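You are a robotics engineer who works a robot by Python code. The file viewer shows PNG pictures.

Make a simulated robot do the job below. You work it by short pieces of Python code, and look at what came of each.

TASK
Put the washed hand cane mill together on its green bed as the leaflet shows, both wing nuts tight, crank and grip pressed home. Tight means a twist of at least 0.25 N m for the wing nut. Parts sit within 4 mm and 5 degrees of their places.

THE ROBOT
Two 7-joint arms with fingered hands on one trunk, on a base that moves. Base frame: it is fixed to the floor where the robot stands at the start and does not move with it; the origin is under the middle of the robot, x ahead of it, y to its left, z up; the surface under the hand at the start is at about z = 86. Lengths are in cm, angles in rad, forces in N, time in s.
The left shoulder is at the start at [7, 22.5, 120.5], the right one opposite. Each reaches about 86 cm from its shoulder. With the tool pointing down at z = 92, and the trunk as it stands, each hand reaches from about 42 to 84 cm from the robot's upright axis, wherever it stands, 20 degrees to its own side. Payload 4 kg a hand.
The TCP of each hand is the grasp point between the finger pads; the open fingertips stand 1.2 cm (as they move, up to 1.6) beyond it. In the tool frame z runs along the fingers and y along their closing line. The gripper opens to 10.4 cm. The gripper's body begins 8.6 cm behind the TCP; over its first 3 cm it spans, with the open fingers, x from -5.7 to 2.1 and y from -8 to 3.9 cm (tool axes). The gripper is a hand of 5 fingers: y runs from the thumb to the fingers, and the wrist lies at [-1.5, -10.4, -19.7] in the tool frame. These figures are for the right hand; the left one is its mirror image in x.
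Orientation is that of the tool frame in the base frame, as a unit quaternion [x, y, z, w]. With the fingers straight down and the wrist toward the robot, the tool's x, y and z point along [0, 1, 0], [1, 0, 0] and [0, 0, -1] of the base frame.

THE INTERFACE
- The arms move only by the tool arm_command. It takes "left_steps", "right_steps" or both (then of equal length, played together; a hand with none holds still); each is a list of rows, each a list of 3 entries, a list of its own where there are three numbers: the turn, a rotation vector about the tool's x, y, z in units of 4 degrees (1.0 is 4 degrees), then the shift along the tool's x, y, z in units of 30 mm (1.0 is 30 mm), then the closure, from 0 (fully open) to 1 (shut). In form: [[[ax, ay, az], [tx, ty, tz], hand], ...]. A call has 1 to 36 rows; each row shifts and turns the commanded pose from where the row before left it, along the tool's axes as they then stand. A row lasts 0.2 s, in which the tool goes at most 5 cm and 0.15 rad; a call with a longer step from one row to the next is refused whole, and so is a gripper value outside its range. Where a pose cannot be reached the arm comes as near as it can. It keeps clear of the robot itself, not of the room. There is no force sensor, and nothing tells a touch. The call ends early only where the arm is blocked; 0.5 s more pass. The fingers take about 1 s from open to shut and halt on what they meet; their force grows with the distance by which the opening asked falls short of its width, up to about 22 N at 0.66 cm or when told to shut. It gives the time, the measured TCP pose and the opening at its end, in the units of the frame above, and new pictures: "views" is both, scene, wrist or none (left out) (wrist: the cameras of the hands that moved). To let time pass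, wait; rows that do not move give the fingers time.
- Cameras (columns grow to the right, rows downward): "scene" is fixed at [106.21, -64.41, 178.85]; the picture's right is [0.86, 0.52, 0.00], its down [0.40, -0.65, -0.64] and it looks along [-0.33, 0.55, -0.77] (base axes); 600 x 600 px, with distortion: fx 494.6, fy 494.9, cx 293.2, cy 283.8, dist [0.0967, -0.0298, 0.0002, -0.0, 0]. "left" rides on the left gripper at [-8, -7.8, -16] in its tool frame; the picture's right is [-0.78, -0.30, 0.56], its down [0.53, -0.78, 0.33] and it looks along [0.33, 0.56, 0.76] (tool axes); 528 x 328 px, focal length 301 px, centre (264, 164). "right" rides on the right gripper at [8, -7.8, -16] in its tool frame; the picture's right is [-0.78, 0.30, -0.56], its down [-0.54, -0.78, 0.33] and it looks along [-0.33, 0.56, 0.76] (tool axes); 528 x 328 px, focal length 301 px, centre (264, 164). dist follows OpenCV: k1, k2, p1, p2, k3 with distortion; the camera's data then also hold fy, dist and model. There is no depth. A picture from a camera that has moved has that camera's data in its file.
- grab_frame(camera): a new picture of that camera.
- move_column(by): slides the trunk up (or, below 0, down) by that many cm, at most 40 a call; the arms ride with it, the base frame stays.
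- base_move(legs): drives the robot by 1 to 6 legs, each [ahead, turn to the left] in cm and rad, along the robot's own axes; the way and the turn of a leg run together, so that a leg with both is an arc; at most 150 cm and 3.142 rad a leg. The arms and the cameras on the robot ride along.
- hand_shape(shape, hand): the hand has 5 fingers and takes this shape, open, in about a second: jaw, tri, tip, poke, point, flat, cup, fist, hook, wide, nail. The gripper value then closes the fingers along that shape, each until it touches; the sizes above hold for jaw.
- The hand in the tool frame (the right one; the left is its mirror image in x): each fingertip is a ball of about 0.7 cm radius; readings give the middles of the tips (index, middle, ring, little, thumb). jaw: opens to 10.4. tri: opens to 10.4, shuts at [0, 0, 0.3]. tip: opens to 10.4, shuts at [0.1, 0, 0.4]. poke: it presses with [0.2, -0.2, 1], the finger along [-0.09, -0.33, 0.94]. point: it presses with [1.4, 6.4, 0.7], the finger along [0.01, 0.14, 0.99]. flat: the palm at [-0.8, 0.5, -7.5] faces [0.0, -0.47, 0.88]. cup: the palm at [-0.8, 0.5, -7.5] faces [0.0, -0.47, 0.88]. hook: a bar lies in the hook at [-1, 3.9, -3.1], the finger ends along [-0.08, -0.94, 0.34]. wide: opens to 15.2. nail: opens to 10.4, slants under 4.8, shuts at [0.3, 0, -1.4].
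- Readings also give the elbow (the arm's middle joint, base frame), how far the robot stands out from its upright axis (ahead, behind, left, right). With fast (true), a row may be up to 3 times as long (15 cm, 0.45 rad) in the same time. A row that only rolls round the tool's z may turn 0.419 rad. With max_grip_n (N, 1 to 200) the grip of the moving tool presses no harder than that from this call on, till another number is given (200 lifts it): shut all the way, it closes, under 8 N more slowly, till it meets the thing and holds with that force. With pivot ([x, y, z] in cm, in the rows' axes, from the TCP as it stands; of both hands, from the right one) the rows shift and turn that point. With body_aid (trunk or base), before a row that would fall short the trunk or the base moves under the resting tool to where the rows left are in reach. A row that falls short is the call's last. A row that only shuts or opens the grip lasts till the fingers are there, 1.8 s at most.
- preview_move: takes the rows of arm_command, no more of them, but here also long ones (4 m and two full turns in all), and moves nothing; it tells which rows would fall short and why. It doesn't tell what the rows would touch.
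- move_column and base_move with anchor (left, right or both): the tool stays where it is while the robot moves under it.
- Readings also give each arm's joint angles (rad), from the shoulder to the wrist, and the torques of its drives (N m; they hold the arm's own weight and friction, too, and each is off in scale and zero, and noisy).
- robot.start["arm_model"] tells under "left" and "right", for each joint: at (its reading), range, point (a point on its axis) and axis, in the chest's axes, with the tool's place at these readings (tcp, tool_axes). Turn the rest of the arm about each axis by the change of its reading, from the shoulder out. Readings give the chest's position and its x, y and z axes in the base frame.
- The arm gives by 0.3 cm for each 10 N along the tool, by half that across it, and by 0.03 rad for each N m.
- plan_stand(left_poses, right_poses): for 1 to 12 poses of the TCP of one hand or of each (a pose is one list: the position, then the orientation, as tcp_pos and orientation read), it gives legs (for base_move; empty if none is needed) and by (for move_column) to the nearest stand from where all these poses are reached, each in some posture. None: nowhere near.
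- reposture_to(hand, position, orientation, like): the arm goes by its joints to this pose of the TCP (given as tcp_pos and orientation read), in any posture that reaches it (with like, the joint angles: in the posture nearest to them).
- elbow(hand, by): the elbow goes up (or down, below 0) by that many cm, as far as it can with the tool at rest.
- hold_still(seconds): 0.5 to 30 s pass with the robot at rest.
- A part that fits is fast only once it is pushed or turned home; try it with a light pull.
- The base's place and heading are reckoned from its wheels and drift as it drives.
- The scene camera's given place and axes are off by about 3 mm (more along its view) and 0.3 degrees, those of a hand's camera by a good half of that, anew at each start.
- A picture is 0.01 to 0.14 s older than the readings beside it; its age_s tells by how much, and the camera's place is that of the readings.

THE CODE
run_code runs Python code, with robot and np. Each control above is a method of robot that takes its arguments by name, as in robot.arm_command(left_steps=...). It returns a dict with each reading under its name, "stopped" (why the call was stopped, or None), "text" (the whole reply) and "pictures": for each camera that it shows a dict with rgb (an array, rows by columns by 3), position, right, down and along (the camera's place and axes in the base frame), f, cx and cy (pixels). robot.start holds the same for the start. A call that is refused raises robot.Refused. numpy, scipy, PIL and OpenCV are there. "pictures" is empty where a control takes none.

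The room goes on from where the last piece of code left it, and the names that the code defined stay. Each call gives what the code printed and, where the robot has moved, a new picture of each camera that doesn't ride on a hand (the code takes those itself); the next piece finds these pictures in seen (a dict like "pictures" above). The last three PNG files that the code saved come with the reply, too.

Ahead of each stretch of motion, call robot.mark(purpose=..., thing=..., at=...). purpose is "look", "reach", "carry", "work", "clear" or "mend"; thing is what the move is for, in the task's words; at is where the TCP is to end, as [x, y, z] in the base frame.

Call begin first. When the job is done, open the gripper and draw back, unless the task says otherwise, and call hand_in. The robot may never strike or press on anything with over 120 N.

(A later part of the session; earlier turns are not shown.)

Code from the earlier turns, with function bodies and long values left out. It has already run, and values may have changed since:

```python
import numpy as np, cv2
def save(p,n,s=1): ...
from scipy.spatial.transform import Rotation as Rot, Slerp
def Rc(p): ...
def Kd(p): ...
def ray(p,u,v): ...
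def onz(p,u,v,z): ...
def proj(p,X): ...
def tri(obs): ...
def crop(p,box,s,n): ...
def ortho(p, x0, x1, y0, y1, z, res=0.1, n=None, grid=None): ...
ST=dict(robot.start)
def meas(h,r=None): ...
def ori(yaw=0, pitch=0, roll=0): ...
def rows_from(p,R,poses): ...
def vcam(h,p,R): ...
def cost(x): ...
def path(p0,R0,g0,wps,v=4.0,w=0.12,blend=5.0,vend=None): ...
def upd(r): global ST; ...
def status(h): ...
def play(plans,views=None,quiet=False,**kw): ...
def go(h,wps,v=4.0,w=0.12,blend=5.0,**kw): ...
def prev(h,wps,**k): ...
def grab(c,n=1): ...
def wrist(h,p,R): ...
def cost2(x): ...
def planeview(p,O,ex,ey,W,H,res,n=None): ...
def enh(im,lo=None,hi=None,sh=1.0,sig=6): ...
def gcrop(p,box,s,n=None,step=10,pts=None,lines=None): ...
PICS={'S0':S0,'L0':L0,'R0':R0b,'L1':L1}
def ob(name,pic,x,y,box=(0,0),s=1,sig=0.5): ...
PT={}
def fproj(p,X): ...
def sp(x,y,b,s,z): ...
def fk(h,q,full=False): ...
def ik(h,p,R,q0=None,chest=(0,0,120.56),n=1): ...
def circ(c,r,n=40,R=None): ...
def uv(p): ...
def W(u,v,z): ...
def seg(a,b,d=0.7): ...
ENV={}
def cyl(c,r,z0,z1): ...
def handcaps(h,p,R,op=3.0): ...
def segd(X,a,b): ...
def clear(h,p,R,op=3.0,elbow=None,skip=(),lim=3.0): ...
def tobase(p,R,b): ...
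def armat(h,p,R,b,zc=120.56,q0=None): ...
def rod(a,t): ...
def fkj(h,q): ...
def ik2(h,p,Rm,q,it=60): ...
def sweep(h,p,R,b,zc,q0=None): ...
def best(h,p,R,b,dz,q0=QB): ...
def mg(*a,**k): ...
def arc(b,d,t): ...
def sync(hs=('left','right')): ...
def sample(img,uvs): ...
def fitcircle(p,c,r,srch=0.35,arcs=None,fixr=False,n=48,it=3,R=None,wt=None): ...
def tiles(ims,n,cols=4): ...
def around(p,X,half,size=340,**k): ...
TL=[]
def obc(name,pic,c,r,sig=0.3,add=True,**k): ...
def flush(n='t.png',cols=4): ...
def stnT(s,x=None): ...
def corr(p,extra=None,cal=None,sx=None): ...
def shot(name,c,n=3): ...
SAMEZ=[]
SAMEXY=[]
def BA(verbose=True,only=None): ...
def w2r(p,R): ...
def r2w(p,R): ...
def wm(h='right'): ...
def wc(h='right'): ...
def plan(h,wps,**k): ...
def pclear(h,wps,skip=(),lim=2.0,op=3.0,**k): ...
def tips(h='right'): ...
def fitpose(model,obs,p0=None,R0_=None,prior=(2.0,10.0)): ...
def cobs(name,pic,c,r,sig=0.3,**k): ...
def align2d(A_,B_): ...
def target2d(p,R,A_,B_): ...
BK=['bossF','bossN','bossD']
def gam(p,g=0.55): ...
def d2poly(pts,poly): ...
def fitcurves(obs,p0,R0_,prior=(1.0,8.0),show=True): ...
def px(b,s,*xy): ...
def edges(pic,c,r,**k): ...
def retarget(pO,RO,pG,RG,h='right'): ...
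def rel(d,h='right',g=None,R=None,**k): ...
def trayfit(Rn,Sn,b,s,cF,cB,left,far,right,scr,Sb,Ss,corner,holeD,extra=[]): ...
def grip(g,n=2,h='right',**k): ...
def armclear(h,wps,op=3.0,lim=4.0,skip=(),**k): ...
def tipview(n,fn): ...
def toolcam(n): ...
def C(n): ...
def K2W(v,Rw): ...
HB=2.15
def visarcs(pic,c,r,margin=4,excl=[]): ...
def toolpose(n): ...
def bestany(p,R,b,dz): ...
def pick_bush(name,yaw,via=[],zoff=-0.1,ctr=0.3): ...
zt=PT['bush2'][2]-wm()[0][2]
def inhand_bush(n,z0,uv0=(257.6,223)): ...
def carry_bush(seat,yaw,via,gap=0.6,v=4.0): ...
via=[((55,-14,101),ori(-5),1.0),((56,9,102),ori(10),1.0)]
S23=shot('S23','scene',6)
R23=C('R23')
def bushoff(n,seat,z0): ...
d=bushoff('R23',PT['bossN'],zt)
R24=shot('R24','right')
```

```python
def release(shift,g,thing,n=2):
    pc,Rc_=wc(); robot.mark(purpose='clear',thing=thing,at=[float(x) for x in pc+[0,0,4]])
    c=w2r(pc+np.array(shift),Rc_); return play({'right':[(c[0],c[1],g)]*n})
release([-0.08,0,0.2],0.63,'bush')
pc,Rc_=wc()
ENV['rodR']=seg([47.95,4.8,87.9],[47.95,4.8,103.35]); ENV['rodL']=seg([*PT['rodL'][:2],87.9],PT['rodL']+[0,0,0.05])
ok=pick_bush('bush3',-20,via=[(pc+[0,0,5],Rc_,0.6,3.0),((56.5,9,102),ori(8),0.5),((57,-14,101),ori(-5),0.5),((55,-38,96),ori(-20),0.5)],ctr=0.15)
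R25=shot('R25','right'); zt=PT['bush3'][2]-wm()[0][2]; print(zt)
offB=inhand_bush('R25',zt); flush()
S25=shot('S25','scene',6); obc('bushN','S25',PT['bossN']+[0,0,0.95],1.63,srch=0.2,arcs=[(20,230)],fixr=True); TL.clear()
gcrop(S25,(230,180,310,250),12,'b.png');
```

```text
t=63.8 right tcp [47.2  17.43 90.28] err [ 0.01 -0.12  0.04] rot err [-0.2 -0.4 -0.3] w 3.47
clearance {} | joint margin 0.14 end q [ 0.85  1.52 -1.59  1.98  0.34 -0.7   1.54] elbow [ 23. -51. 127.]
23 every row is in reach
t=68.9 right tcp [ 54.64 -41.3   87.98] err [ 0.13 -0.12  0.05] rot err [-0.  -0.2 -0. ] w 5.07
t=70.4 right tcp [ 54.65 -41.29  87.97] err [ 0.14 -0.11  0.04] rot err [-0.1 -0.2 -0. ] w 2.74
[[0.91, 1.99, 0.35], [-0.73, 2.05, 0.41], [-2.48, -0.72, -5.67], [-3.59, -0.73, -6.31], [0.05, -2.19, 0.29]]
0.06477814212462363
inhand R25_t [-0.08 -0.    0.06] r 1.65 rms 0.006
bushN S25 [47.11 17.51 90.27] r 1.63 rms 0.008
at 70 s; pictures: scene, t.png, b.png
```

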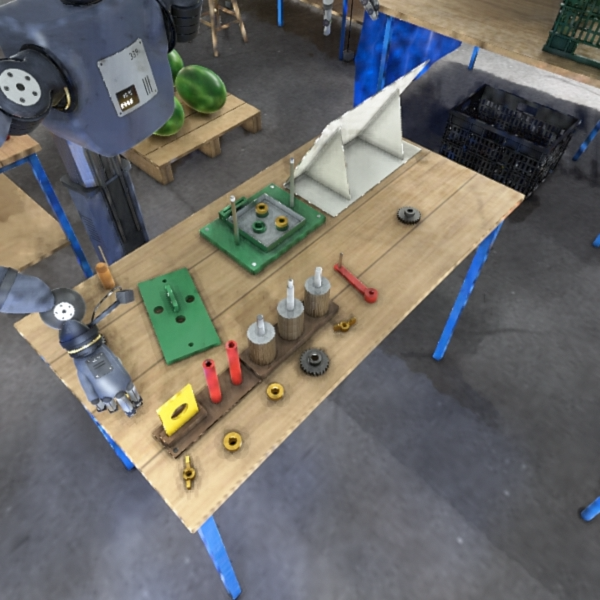

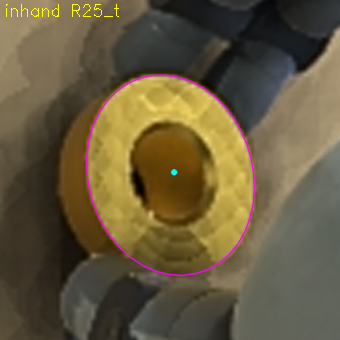

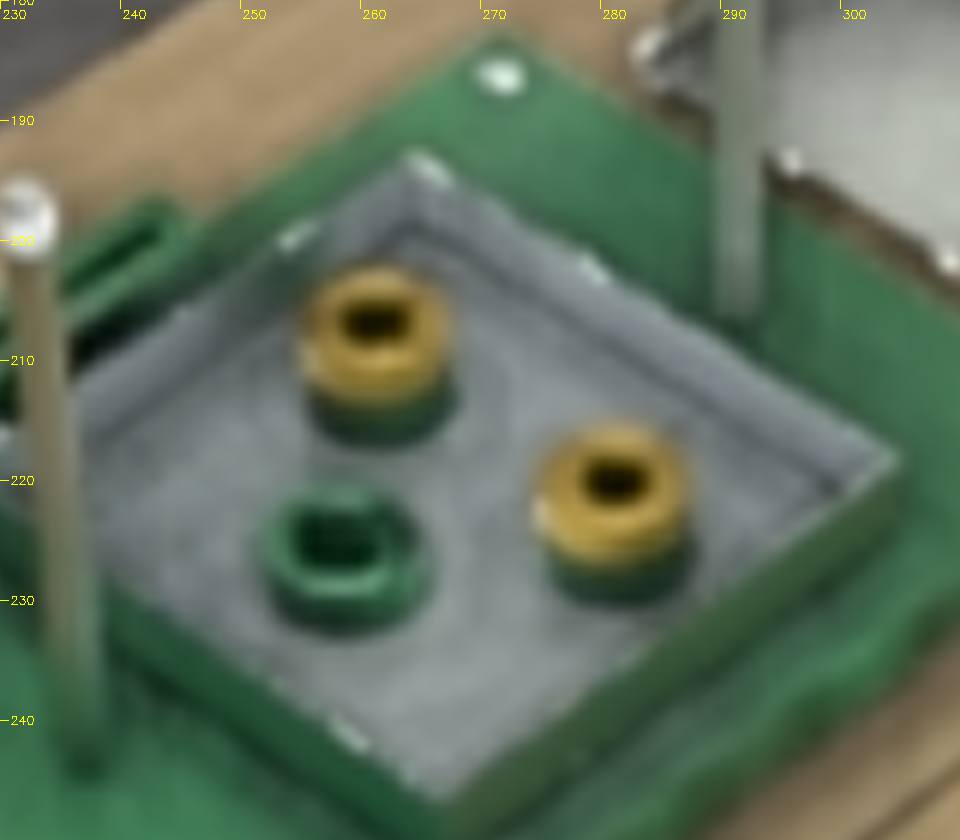

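```python
for yaw in (-30,-20,-10,0): print(yaw,[clear('right',PT['bossD']+[0,0,z],ori(yaw),op=3.5,lim=4) for z in (0.9,3,6)])
via=[((57,-15,101),ori(-15),1.0),((56.5,8,103),ori(-15),1.0),((51,13,101),ori(-15),1.0)]
Rp=ori(-15); pc,Rc_=wc(); tgt=PT['bossD']+[0,0,HB+0.6]-K2W(offB,Rp)
w=armclear('right',[(pc+[0,0,4],Rc_,1.0)]+via+[(tgt+[0,0,4],Rp,1.0,3.5),(tgt,Rp,1.0,1.8)],op=3)
```

```text
-30 [[('rodR', 'palm', 1.5)], [('rodR', 'palm', 1.5)], [('rodR', 'palm', 1.5)]]
-20 [[('rodR', 'palm', 1.7)], [('rodR', 'palm', 1.7)], [('rodR', 'palm', 1.7)]]
-10 [[('rodR', 'palm', 1.8)], [('rodR', 'palm', 1.8)], [('rodR', 'palm', 1.8)]]
0 [[('rodR', 'palm', 1.7)], [('rodR', 'palm', 1.7)], [('rodR', 'palm', 1.9)]]
clearance {'rodR': (1.8, 'palm', [50.0, 12.0, 94.0])} | joint margin -0.14 end q [ 0.9   0.02 -1.63  1.89  0.31 -1.99  1.93] elbow [ 46. -17. 109.]
at 70 s; pictures: none, as the robot has not moved
```

```python
via=[((57,-15,101),ori(-10),1.0),((56.5,8,103),ori(-5),1.0),((51,13,101),ori(-5),1.0)]
if carry_bush(PT['bossD'],-5,via):
    R26=shot('R26','right'); S26=shot('S26','scene',4)
    gcrop(gam(R26,0.7),(0,0,460,328),3,'a.png',step=20,lines=[circ(PT['bossD'],1.7)]+[circ(PT[k]+[0,0,0.95],1.64) for k in ['bossF','bossN']],pts=np.array([PT['scrFL'],PT['scrFR'],PT['scrNL']]))
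```

```text
clearance {'rodR': (1.8, 'palm', [50.0, 12.0, 94.0])} | joint margin -0.03 end q [ 0.92  0.08 -1.65  1.95  0.29 -1.89  1.8 ] elbow [ 46. -19. 109.]
23 every row is in reach
t=75.4 right tcp [49.96 12.13 91.8 ] err [ 0.02 -0.01 -0.2 ] rot err [-0.2 -0.1 -0. ] w 2.75
[1.192, 0.024, -1.878, 1.941, 0.538, -1.761, 2.077] [50.6, -16.92, 116.58] [[0.82, 1.89, 0.31], [-0.84, 2.0, 0.26], [-2.49, -0.42, -6.59], [-3.69, -0.52, -7.06], [-0.13, -2.13, 0.24]]
at 75 s; pictures: scene, a.png
```

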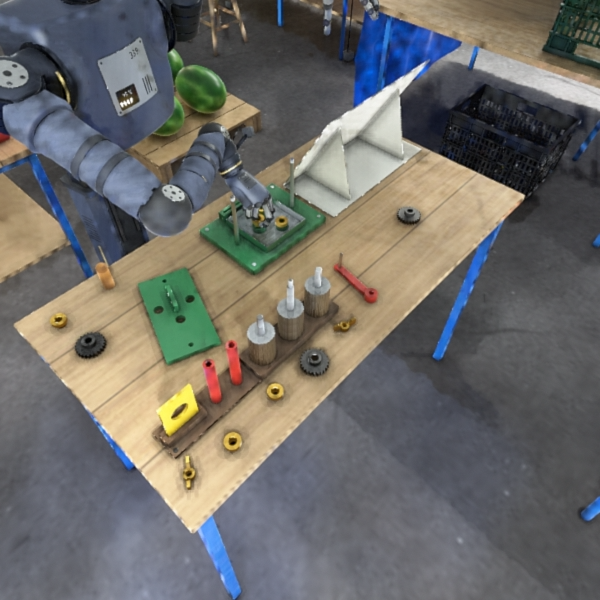

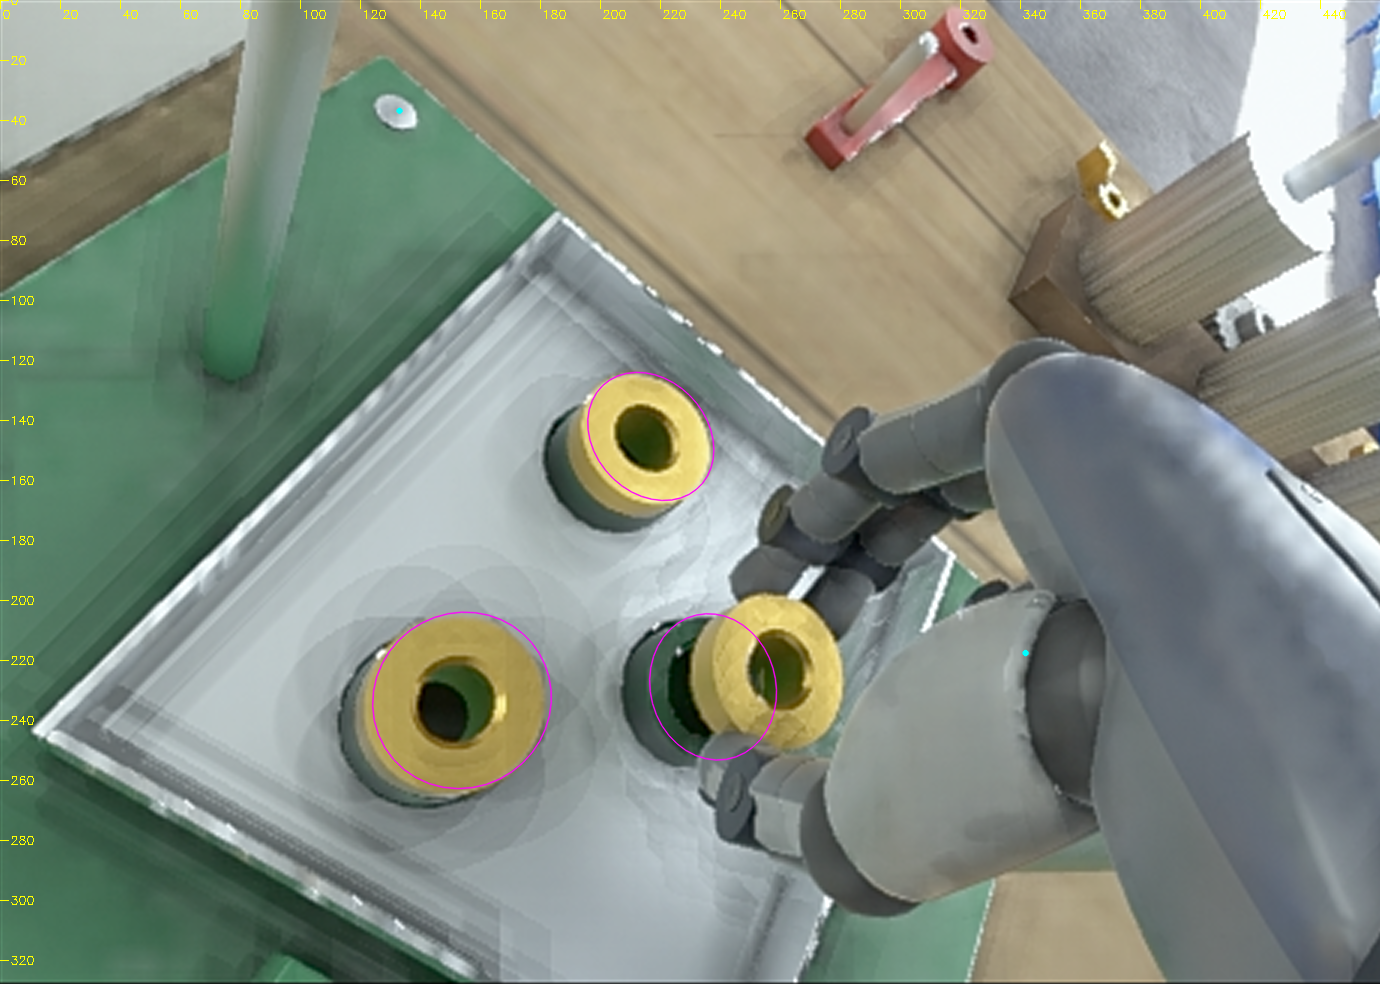

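```python
PICS['R26']['rgb']=gam(PICS['R26'],0.7)['rgb']
obc('scrFL','R26',PT['scrFL'],0.5,srch=0.25,sig=0.4)
cF,_=obc('bushF','R26',PT['bossF']+[0,0,0.95],1.64,srch=0.2); cN,_=obc('bushN','R26',PT['bossN']+[0,0,0.95],1.64,srch=0.2)
obc('bossD','R26',PT['bossD'],1.11,srch=0.15,fixr=True,arcs=[(85,150)],sig=0.8)
ob('crank_hub','R26',969,35,(0,0),3,0.7)
SAMEZ.append(['bushF','bushN','bushD']); SAMEXY+= [('bushF','bossF'),('bushN','bossN'),('bushD','bossD')]
BA(only=['boss','bushF','bushN'])
d=bushoff('R26',PT['bossD'],zt)
TL.append(around(C('R26'),PT['bossD'],3.0,lines=[circ(PT['bossD'],1.7),circ(PT['bossD'],1.11)])); flush(cols=3)
```

```text
scrFL R26 [60.5  24.6  88.08] r 0.50 rms 0.007
bushF R26 [54.2  16.02 90.26] r 1.66 rms 0.007
bushN R26 [46.97 17.61 90.27] r 1.66 rms 0.025
bossD R26 [49.61 12.24 89.32] r 1.11 rms 0.011
cost 25.7 n 148 {'scene': [-0.05, 0.05, 1.06, 0.15, -0.13, 0.1], 'left': [0.07, 0.07, 0.01, 0.1, -0.15, 0.05], 'right': [-0.09, -0.26, -0.16, 0.05, -0.16, -0.2]} {'B': [-0.17, -0.16, -0.05], 'M': [-0.13, -0.04, -0.04]}
  bossF [54.33 15.96 89.31] 8
  bossD [49.7  12.15 89.31] 4
  bossN [47.09 17.52 89.32] 3
  bushF [54.32 15.96 90.22] 2
  bushN [47.07 17.54 90.21] 2
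inhand R26_t [-0.05 -0.08  0.06] r 1.65 rms 0.006
tool [49.77 12.02 91.92] read [49.84 12.07 91.8 ] cmd [49.82 12.08 92.  ] top - seat [ 0.01 -0.21  2.67]
at 75 s; pictures: t.png
```

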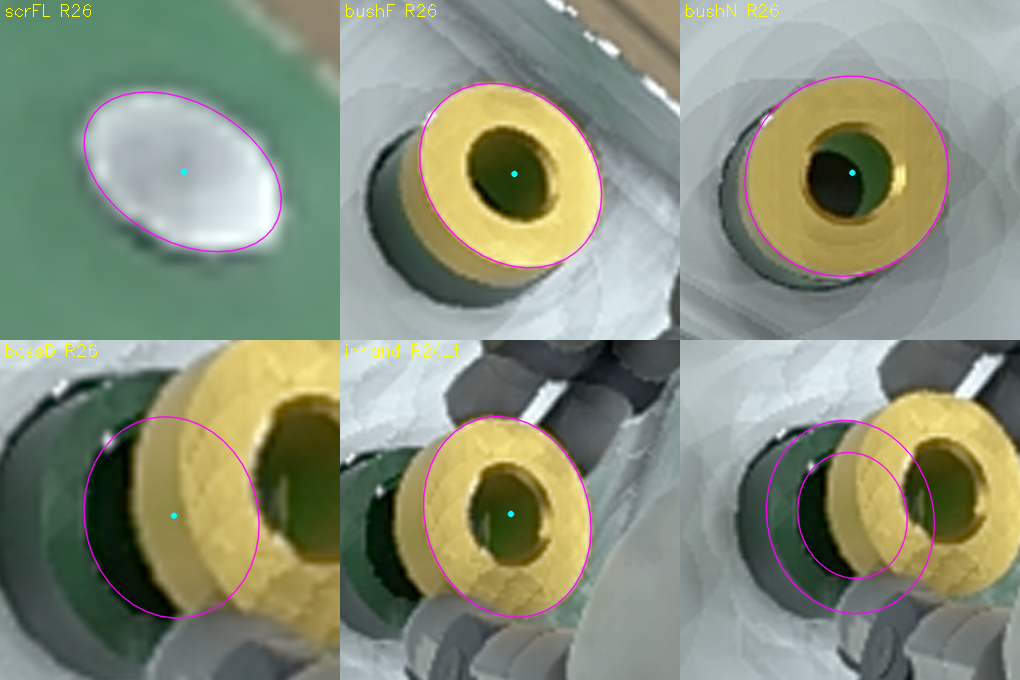

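```python
def lower(dxy,dz1,dz2,g=1.0,v=0.6):
    pc,Rc_=wc(); a=pc+[dxy[0],dxy[1],-dz1]; return go('right',[(a,Rc_,g),(a-[0,0,dz2-dz1],Rc_,g)],v=v,blend=0.1)
r=lower((0.0,0.18),0.2,1.85); print(ST['right_fingertips'])
R27=shot('R27','right')
gcrop(gam(R27,0.7),(150,150,350,310),5,'a.png',step=20,lines=[circ(PT['bossD']+[0,0,0.92],1.64)])
inhand_bush('R27',zt);TL.clear()
```

```text
t=76.5 right tcp [50.06 12.3  90.03] err [ 0.12 -0.02 -0.12] rot err [-0.2 -0.1 -0. ] w 2.75
[[0.82, 1.89, 0.31], [-0.84, 2.0, 0.26], [-2.49, -0.42, -6.59], [-3.69, -0.52, -7.06], [-0.13, -2.13, 0.24]]
inhand R27_t [-0.05 -0.09  0.06] r 1.65 rms 0.007
at 77 s; pictures: scene, a.png
```

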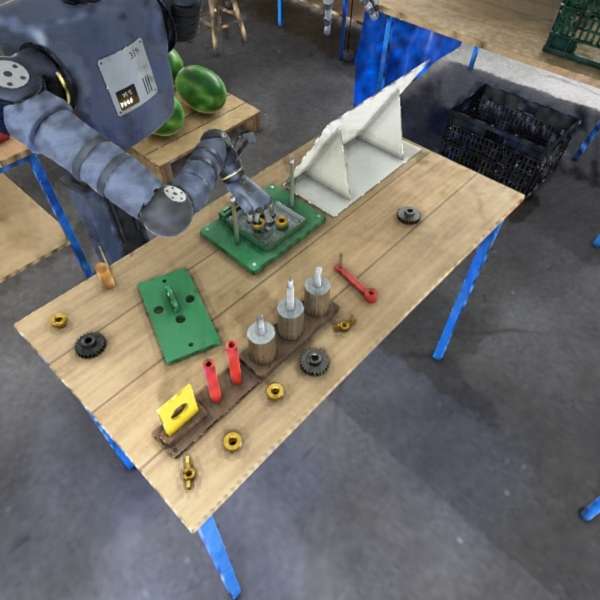

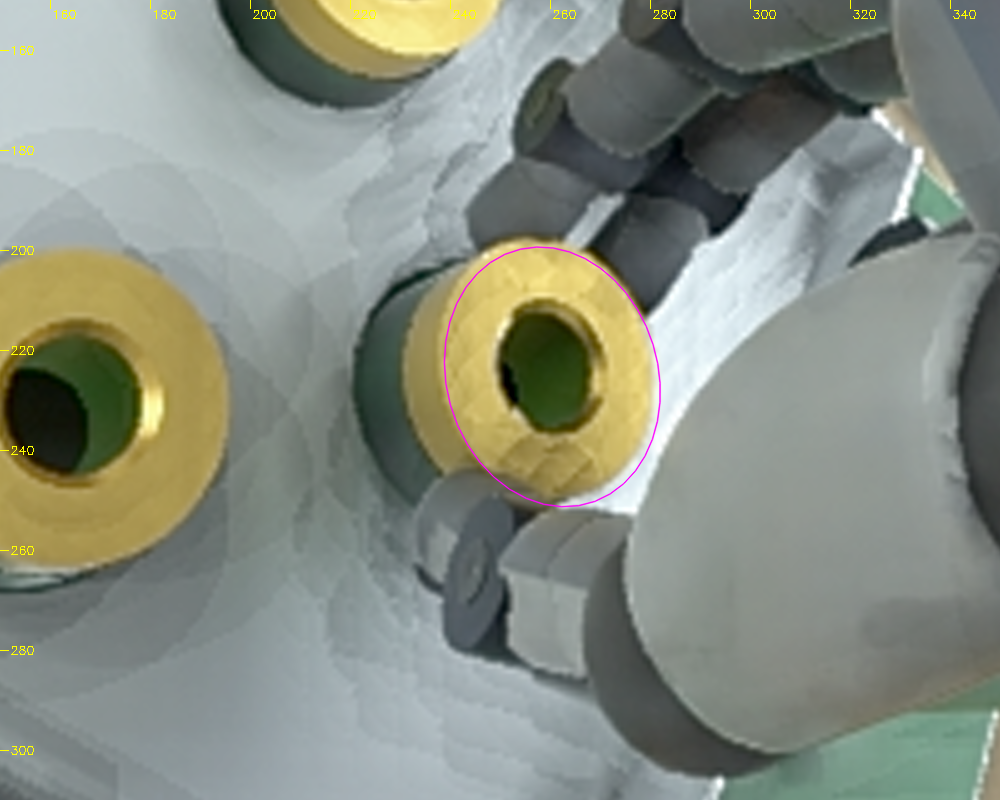

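```python
release([-0.05,0,0.05],0.63,'bush')
pc,Rc_=wc()
Rr=ori(-5); t=np.r_[PT['rolA'][:2],98.3]+Rr.apply([0,0.15,0]); print(PT['rolA'],PT['rolAt'])
wp=[(pc+[0,0.3,6],Rc_,0.63,3.0),((60,9,103),Rr,0.65),(np.r_[t[:2],104.5]+[-1,0.5,0],Rr,0.68),(t+[0,0,3],Rr,0.68,2.5),(t,Rr,0.68,1.5)]
armclear('right',wp,op=3.3,blend=4)
if prev('right',wp,blend=4):
    robot.mark(purpose='reach',thing='roller',at=[float(x) for x in t])
    go('right',wp,blend=4); print(ST['right_fingertips'])
    R28=shot('R28','right'); S28=shot('S28','scene',6)
    gcrop(gam(R28,0.8),(100,100,400,328),4,'a.png',step=20,lines=[circ(PT['rolA'],2.8),circ(PT['rolAt'],0.6)])
    obc('bushD','S28',PT['bossD']+[0,0,0.92],1.63,srch=0.2,arcs=[(20,230)],fixr=True); TL.clear()
    gcrop(S28,(230,180,310,250),10,'b.png')
```

```text
t=78.2 right tcp [49.9  12.25 89.99] err [ 0.01 -0.07 -0.21] rot err [-0.2 -0.1 -0. ] w 3.86
[75.11822024 -2.63565675 96.15097262] [ 75.15160663  -2.5962329  101.23938726]
clearance {'rodR': (2.0, 'palm', [50.0, 12.0, 91.0]), 'rolA': (0.9, 'thumb', [75.0, -3.0, 101.0]), 'rolD': (2.5, 'palm', [75.0, -3.0, 98.0])} | joint margin 0.20 end q [ 1.38  0.43 -1.66  1.55  0.75 -1.23  1.4 ] elbow [ 50. -30. 124.]
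15 every row is in reach
t=82.2 right tcp [75.49 -2.65 98.39] err [ 0.09 -0.08  0.09] rot err [-0.2 -0.1  0. ] w 3.33
[[0.9, 2.41, 0.49], [-0.87, 2.41, 0.36], [-2.43, -0.78, -5.53], [-3.59, -0.77, -6.17], [0.0, -2.43, 0.33]]
bushD S28 [49.67 12.19 90.23] r 1.63 rms 0.009
at 82 s; pictures: scene, a.png, b.png
```

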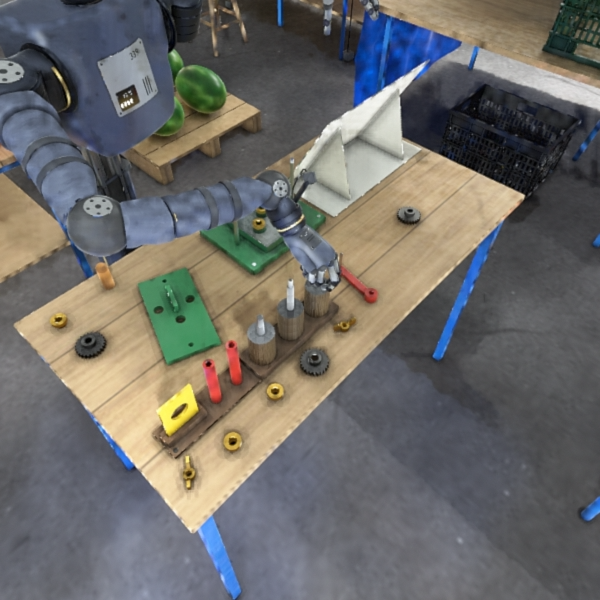

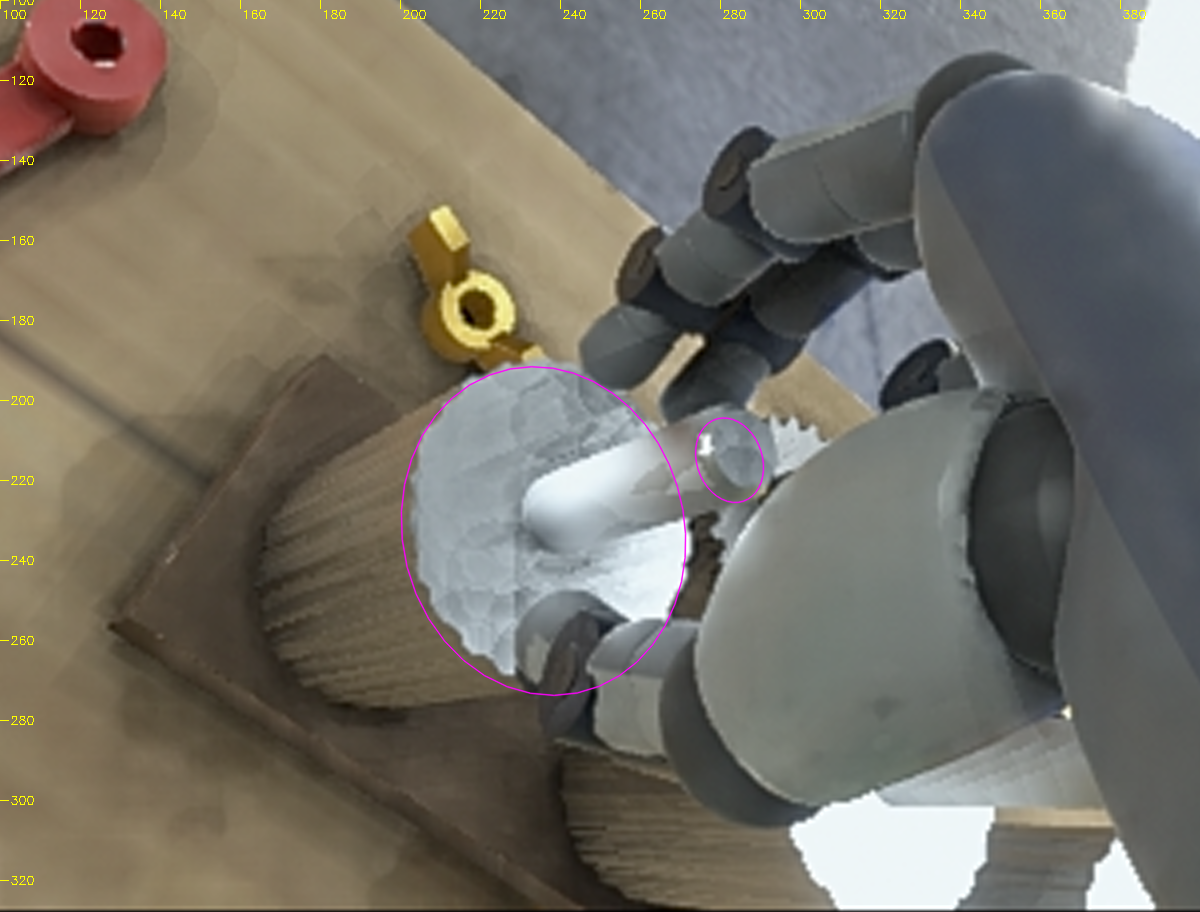

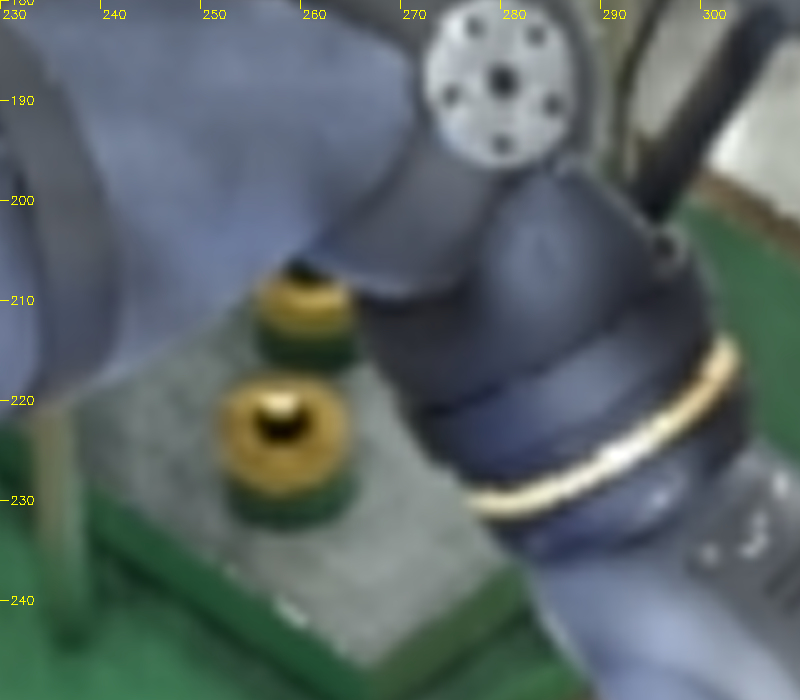

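```python
obc('rolA','R28',PT['rolA']+[0.1,-0.1,0],2.78,srch=0.25,arcs=[(10,160),(-80,-40)],fixr=True,sig=0.5)
obc('rolAt','R28',PT['rolAt']+[0.1,-0.05,0],0.6,srch=0.2,sig=0.6,arcs=[(-150,40)])
obc('nut2','R28',onz(R28,100+478/4,100+311/4,87.3),0.95,srch=0.2); ob('nut2','S0',1027,628,(230,255),9,0.5)
obc('crank_hub','R28',PT['crank_hub'],1.5,srch=0.25)
BA(only=['rol','nut','crank'])
k='R28_t'; p=C(k); pk,Rk=toolpose('R28'); ct=Rk.inv().apply(PT['rolA']-pk); print(ct,Rk.inv().apply(PT['rolAt']-pk))
for L in (8.0,8.3): obc('bot',k,ct-[0,0,L],2.78,add=False,srch=0.3,arcs=[(70,200)],fixr=True,wt='sqrt')
flush(cols=3)
```

```text
rolA R28 [75.29 -2.72 96.15] r 2.78 rms 0.018
rolAt R28 [ 75.35  -2.79 101.24] r 0.66 rms 0.024
nut2 R28 [82.87 -3.02 87.3 ] r 1.06 rms 0.013
crank_hub R28 [84.2   7.98 87.9 ] r 1.51 rms 0.007
cost 28.1 n 155 {'scene': [-0.03, 0.01, 0.95, 0.18, -0.13, 0.11], 'left': [0.05, 0.07, -0.02, 0.1, -0.14, 0.05], 'right': [-0.09, -0.27, -0.14, 0.05, -0.16, -0.2]} {'B': [-0.17, -0.15, -0.03], 'M': [-0.2, -0.02, -0.02]}
  crank_hub [84.02  8.04 87.87] 8
  crank_pin [73.62 12.14 91.86] 3
  rolA [75.14 -2.64 96.14] 4
  rolAt [ 75.15  -2.63 101.3 ] 3
  rolD [ 73.36 -10.92  96.14] 2
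  rolDt [ 73.38 -10.88 104.98] 2
  rolB [ 71.56 -19.2   96.14] 2
  rolBt [ 71.62 -19.18 101.33] 2
  nut1 [ 73.57 -46.22  87.08] 2
  nut2 [82.74 -2.97 87.19] 2
[-0.09092076  0.05252188 -2.27948742] [-0.07390938  0.06136565  2.88571025]
bot R28_t [ -0.05   0.   -10.28] r 2.78 rms 0.020
bot R28_t [  0.02  -0.05 -10.58] r 2.78 rms 0.019
at 82 s; pictures: t.png
```

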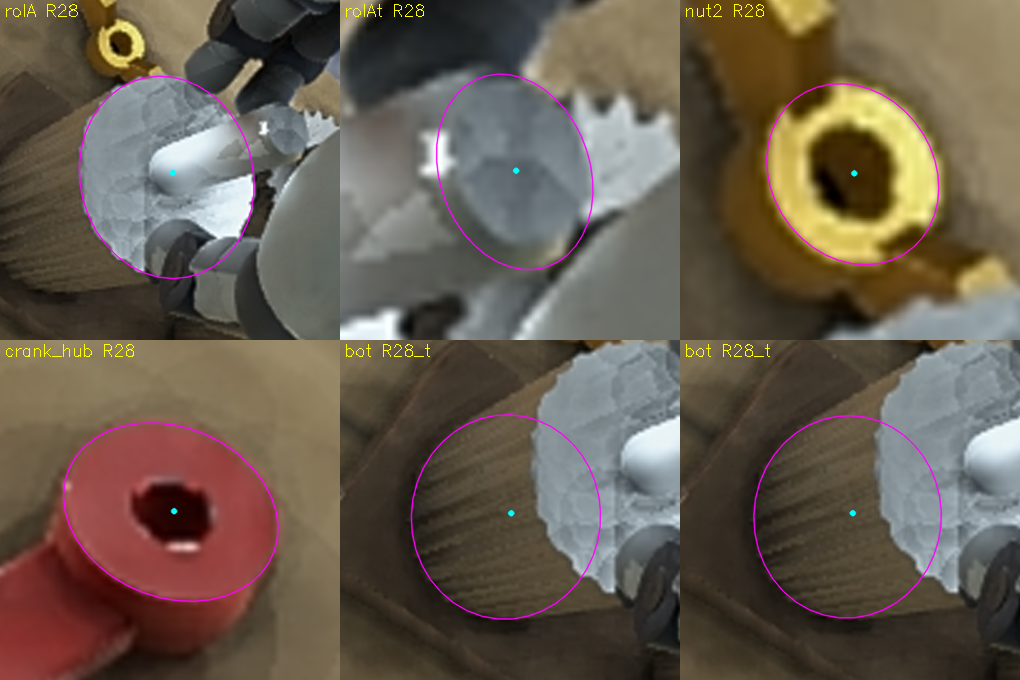

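```python
r=grip(1.0,2,max_grip_n=16); print(ST['right_fingertips'])
R29=shot('R29','right')
robot.mark(purpose='carry',thing='roller',at=[47.2,17.5,100.5])
r=rel([0,0,3.5],v=1.2); print(ST['right_fingertips'],ST['right_joint torques'])
R30=shot('R30','right'); S30=shot('S30','scene',6)
tiles([gcrop(gam(R29,0.8),(150,160,320,300),4),gcrop(gam(R30,0.8),(150,160,320,300),4)],'a.png')
gcrop(gam(S30,0.8),(285,240,355,330),10,'b.png');
```

```text
t=84.1 right tcp [75.51 -2.65 98.34] err [ 0.11 -0.08  0.04] rot err [-0.2 -0.1  0. ] w 0.69
[[0.92, 0.82, 0.45], [-0.85, 0.7, 0.31], [-2.56, -0.73, -5.73], [-3.56, -0.7, -6.49], [0.0, -1.2, 0.24]]
t=86.1 right tcp [ 75.29  -2.8  101.77] err [-0.11 -0.23 -0.03] rot err [-0.2 -0.1  0. ] w 0.26
[[1.16, 0.88, 0.45], [-1.07, 0.36, 0.18], [-2.45, -0.39, -6.52], [-3.65, -0.52, -7.0], [0.0, -0.87, 0.17]] [19.84, 0.1, 9.59, 0.27, -1.34, 0.37, 0.08]
at 86 s; pictures: scene, a.png, b.png
```

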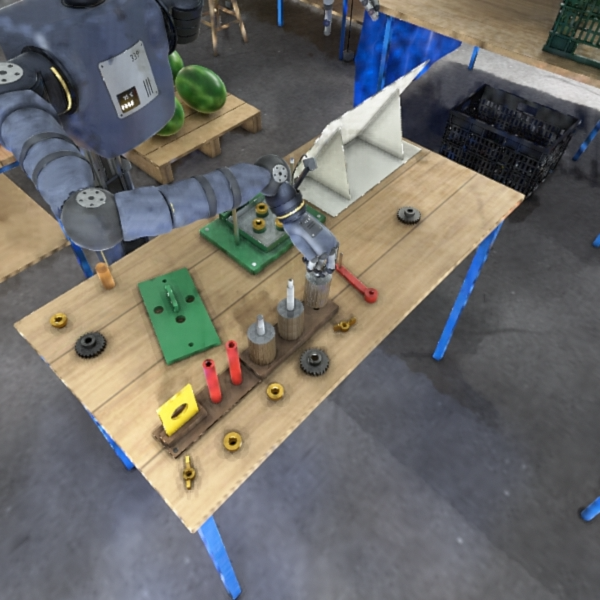

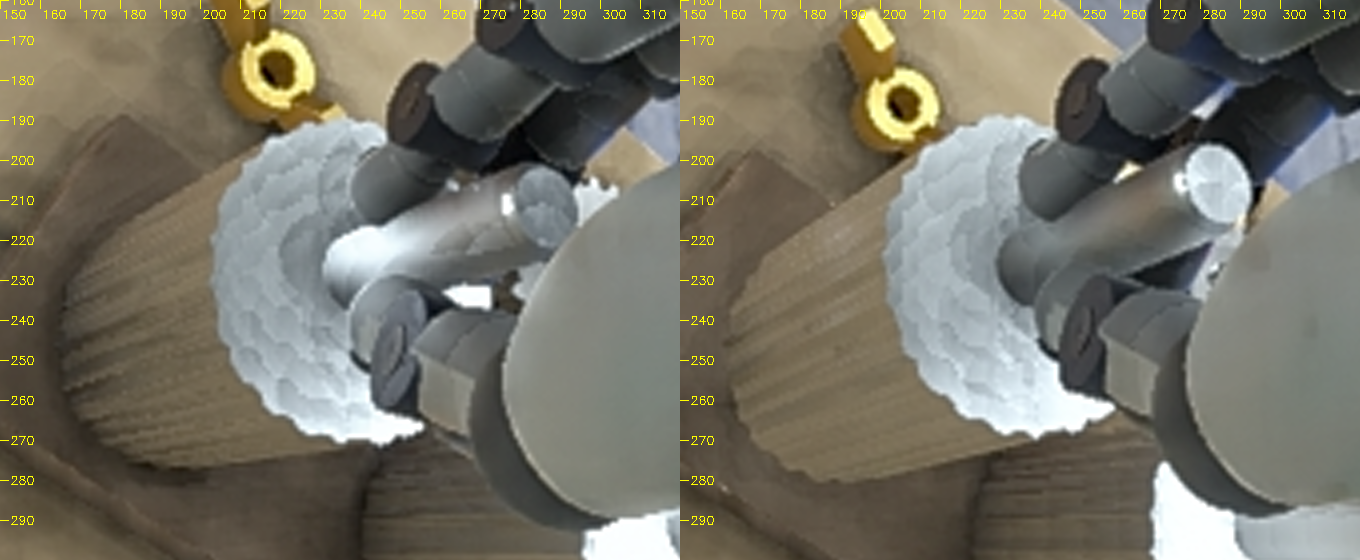

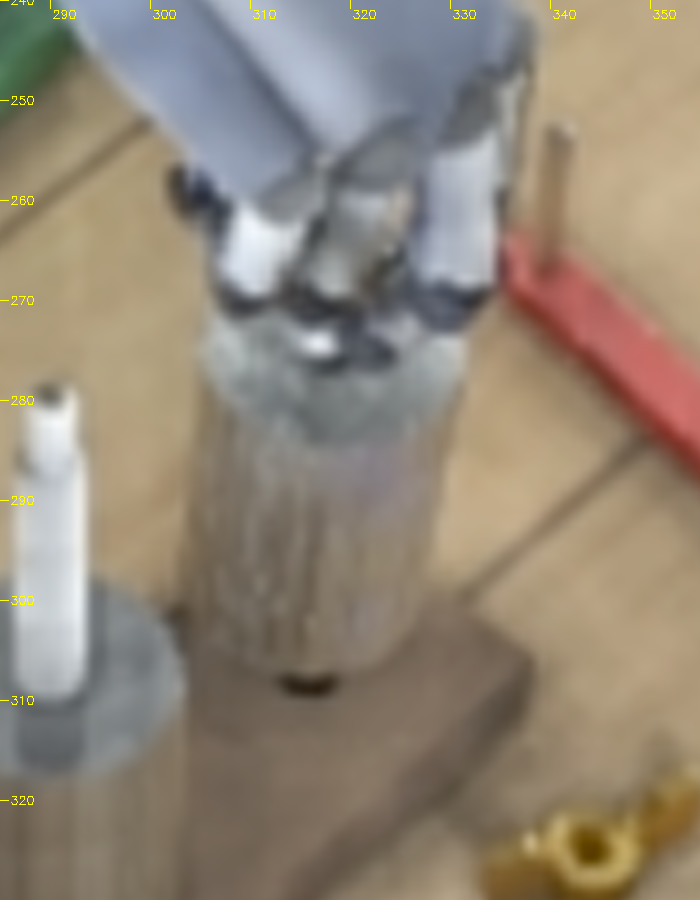

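```python
LR=7.95
def inhand_roller(n,c0,tilt=(0,0),top=5.15,sp=None,tarcs=[(20,170)],barcs=[(75,195)],rtop=0.62,extra=[],zsig=0.15):
    k=n+'_t'; p=C(k); R0_=Rot.from_euler('xy',tilt,degrees=True); c0=np.array(c0,float)
    o=[(circ([0,0,0],2.78),k,edges(k,c0,2.78,srch=0.3,arcs=tarcs,fixr=True),1.0),
       (circ([0,0,-LR],2.78),k,edges(k,c0+R0_.apply([0,0,-LR]),2.78,srch=0.3,arcs=barcs,fixr=True,wt='sqrt'),1.0)]
    if sp is not None: o.append((np.array([0,0,top]),k,[sp],0.7))
    pO,RO=fitcurves(o+extra,c0,R0_,prior=([1,1,zsig],[8,8,0.01]))
    TL.append(around(gam(p,0.7),pO+RO.apply([0,0,-2]),6.5,lines=[circ(pO,2.78,R=RO),circ(pO+RO.apply([0,0,-LR]),2.78,R=RO),circ(pO+RO.apply([0,0,top]),rtop,R=RO)]))
    return pO,RO
pO,RO=inhand_roller('R29',ct,sp=(150+545/4,160+205/4))
pO,RO=inhand_roller('R30',ct+[0.1,0.15,0],tilt=(1,3),sp=(150+(1218-680)/4,160+184/4))
flush(cols=3)
pk,Rk=toolpose('R30'); print('stub',(pk+Rk.apply(pO+RO.apply([0,0,-LR-1.8]))).round(2),PT['rolA'])
```

```text
R29_t [-0.07  0.07 -2.28] r 2.78
R29_t [ -0.04   0.04 -10.23] r 2.78
pose [-0.08  0.1  -2.17] euler zyx [-0.    0.02 -0.35] sd [0.05 0.04 0.12 0.28 0.29 0.01] rms [0.5, 0.3, 1.1]
R30_t [-0.03  0.18 -2.28] r 2.78
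R30_t [ -0.43   0.18 -10.22] r 2.78
pose [-0.03  0.21 -2.28] euler zyx [-0.07  3.19 -0.26] sd [0.05 0.04 0.11 0.27 0.28 0.01] rms [0.5, 0.4, 0.7]
stub [74.62 -2.39 89.77] [75.13929387 -2.63655881 96.13614376]
at 86 s; pictures: t.png
```

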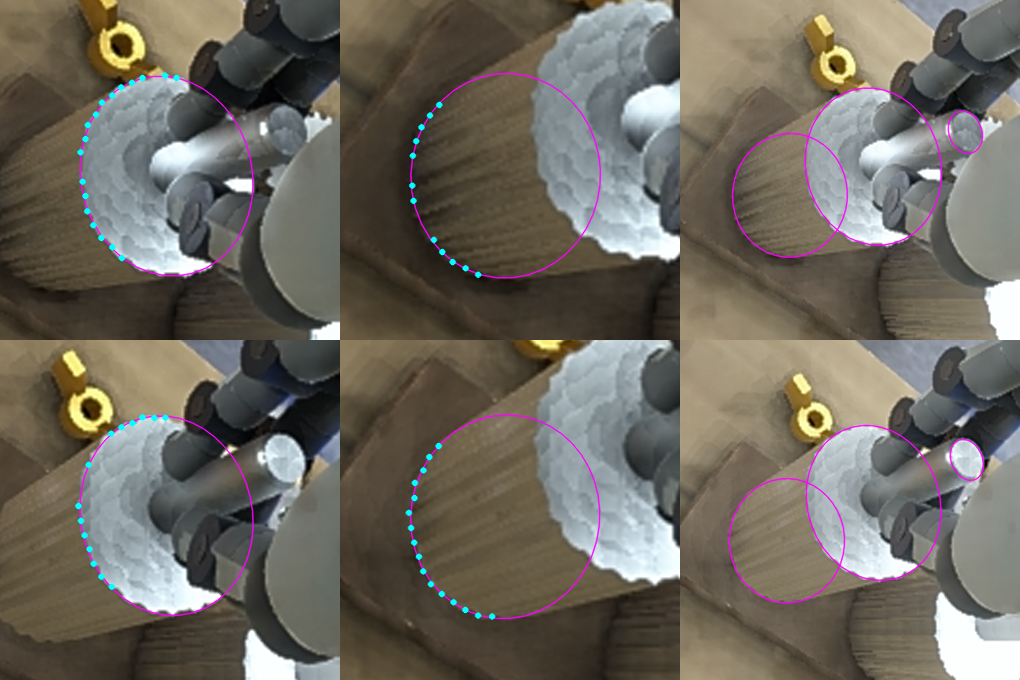

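```python
def objworld(n,pO,RO):
    pk,Rk=toolpose(n); return pk+Rk.apply(pO),Rk*RO
def upright(Rw):
    z=Rw.apply([0,0,1]); ax=np.cross(z,[0,0,1]); return Rot.from_rotvec(ax/max(np.linalg.norm(ax),1e-9)*np.arccos(np.clip(z[2],-1,1)))*Rw
pW,RW=objworld('R30',pO,RO)
q,Rq=retarget(pW,RW,np.r_[PT['rolA'][:2],pW[2]],upright(RW))
c=w2r(q,Rq); r=play({'right':plan('right',[(q,Rq,1.0)],w=0.03)+[(c[0],c[1],1.0)]*4}); print(ST['right_fingertips'])
R31=shot('R31','right')
pO,RO=inhand_roller('R31',pO,tilt=(0,3.2)); flush(cols=3)
pW,RW=objworld('R31',pO,RO); print(pW.round(2),RW.apply([0,0,1]).round(3))
```

```text
t=88.0 right tcp [ 75.3   -2.83 101.59] err [ 0.06 -0.02 -0.21] rot err [-0.1 -0.  -0.1] w 0.02
[[1.1, 1.22, 0.61], [-1.03, 0.12, 0.13], [-2.45, -0.39, -6.52], [-3.65, -0.52, -7.0], [-0.15, -0.59, 0.22]]
R31_t [ 0.15  0.04 -2.28] r 2.78
R31_t [ -0.41  -0.07 -10.22] r 2.78
pose [ 0.1   0.05 -2.29] euler zyx [-0.06  3.98 -0.95] sd [0.06 0.05 0.15 0.37 0.43 0.01] rms [0.3, 0.4]
[75.33 -2.85 99.4 ] [0.016 0.012 1.   ]
at 88 s; pictures: scene, t.png
```

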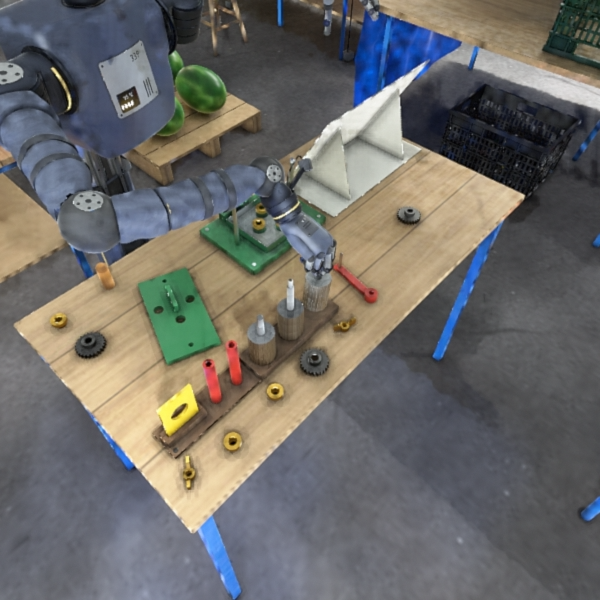

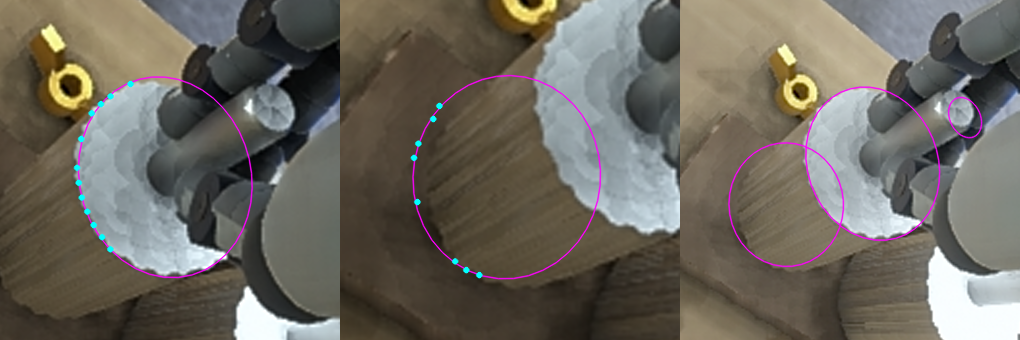

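```python
S31=shot('S31','scene',6)
gcrop(gam(C('R31_t'),0.7),(140,165,310,300),7,'a.png')
gcrop(gam(S31,0.7),(285,240,355,330),10,'b.png');
```

```text
at 88 s; pictures: a.png, b.png
```

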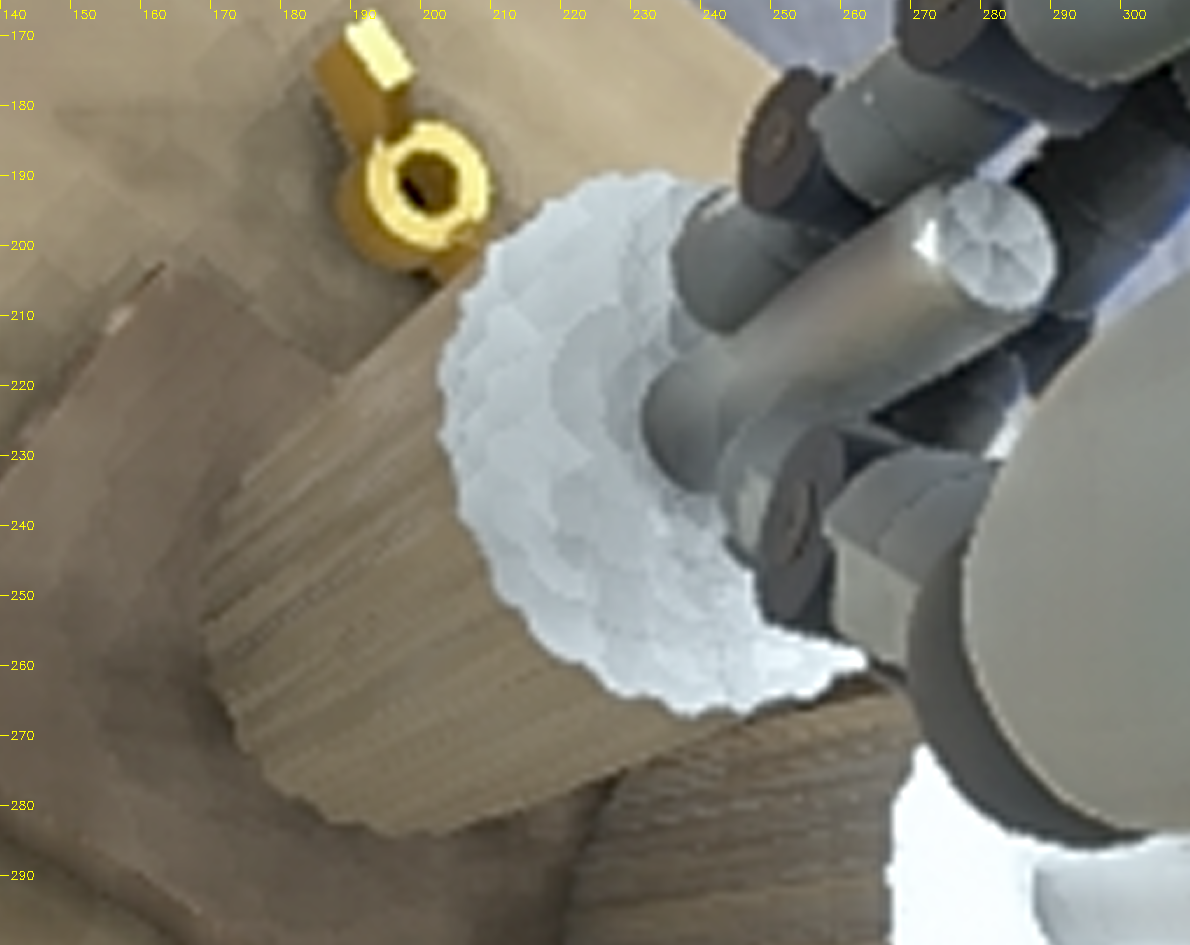

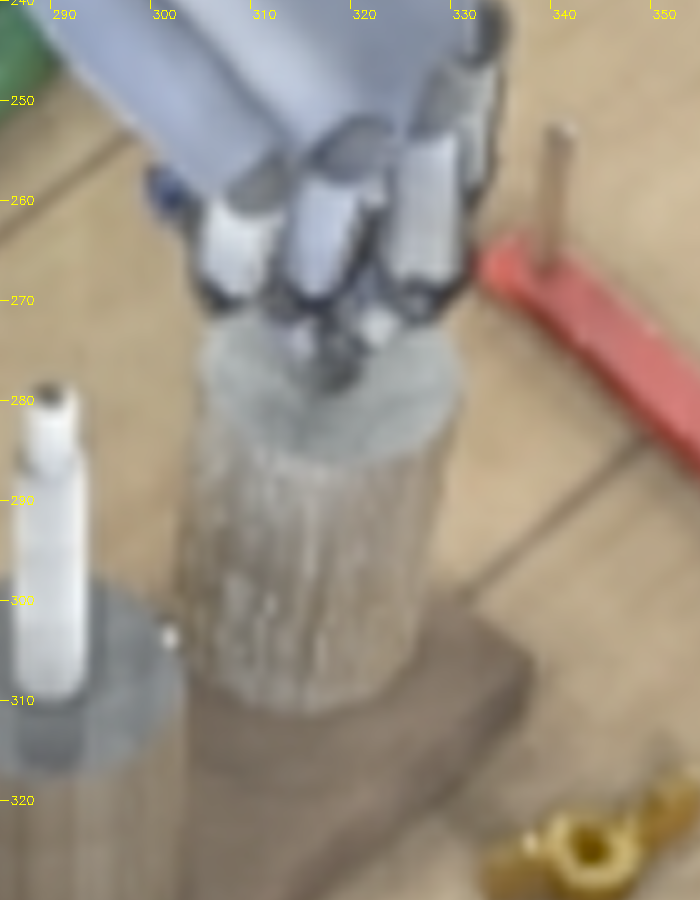

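```python
obc('nut2','R31',PT['nut2'],1.05,srch=0.2); obc('crank_hub','R31',PT['crank_hub'],1.5,srch=0.25); BA(verbose=False); TL.clear()
b=(140,165);s=7;Sb=(285,240)
o=[(circ([0,0,0],2.78),'R31',px(b,s,620,173,545,205,480,260,440,375,452,480,505,600,610,690,690,715,790,700,860,668),0.8),
   (circ([0,0,-LR],2.78),'R31',px(b,s,243,487,203,575,208,665,265,785,330,820,400,835),0.8),
   (np.array([0,0,5.15]),'R31',px(b,s,996,243),0.7),
   (circ([0,0,0],2.78),'S31',px(Sb,10,200,370,230,432,330,467,420,440,467,380),0.5),
   (circ([0,0,-LR],2.78),'S31',px(Sb,10,215,688,300,715,380,697,420,640),0.6)]
pW,RW=fitcurves(o,np.array([75.3,-2.8,99.4]),Rot.identity(),prior=(1,[8,8,0.01]))
print('axis',RW.apply([0,0,1]).round(3),'stub',(pW+RW.apply([0,0,-LR-1.8])).round(2),PT['rolA'])
```

```text
nut2 R31 [82.71 -2.93 87.19] r 1.06 rms 0.010
crank_hub R31 [84.    8.05 87.87] r 1.50 rms 0.008
cost 28.3 n 159 {'scene': [-0.02, 0.02, 0.95, 0.18, -0.13, 0.11], 'left': [0.05, 0.07, -0.01, 0.1, -0.14, 0.05], 'right': [-0.09, -0.27, -0.14, 0.05, -0.16, -0.2]} {'B': [-0.18, -0.15, -0.03], 'M': [-0.2, -0.02, -0.02]}
pose [75.45 -2.94 99.18] euler zyx [-0.08  2.32 -4.17] sd [0.03 0.03 0.06 0.29 0.28 0.01] rms [0.7, 0.6, 1.2, 0.9, 1.0]
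axis [0.04  0.073 0.997] stub [75.06 -3.65 89.46] [75.13930687 -2.63471186 96.13261215]
at 88 s; pictures: none, as the robot has not moved
```

```python
q,Rq=retarget(pW,RW,np.r_[PT['rolA'][:2],pW[2]-0.4],upright(RW))
robot.mark(purpose='mend',thing='roller',at=[float(x) for x in q-[0,0,2.6]])
r=go('right',[(q,Rq,1.0),(q-[0,0,1.3],Rq,1.0)],v=1.0,w=0.05,blend=0.2); print(ST['right_fingertips'],ST['right_joint torques'])
R32=shot('R32','right',2); S32=shot('S32','scene',3)
L=[circ(PT['rolA']+[0,0,1.35],2.78),circ(PT['rolA']+[0,0,1.35-LR],2.78)]
gcrop(gam(R32,0.7),(140,165,310,300),7,'a.png',lines=L)
gcrop(gam(S32,0.7),(285,240,355,330),10,'b.png',lines=L);
```

```text
t=89.3 right tcp [ 74.82  -2.79 100.38] err [-0.   -0.09  0.3 ] rot err [-0.3 -0.1 -0.1] w 0.01
[[1.13, 0.87, 0.57], [-1.03, 0.12, 0.13], [-2.45, -0.39, -6.52], [-3.65, -0.52, -7.0], [-0.26, -0.58, 0.31]] [16.08, 0.45, 7.33, 0.53, -0.74, 0.13, 0.04]
at 89 s; pictures: scene, a.png, b.png
```

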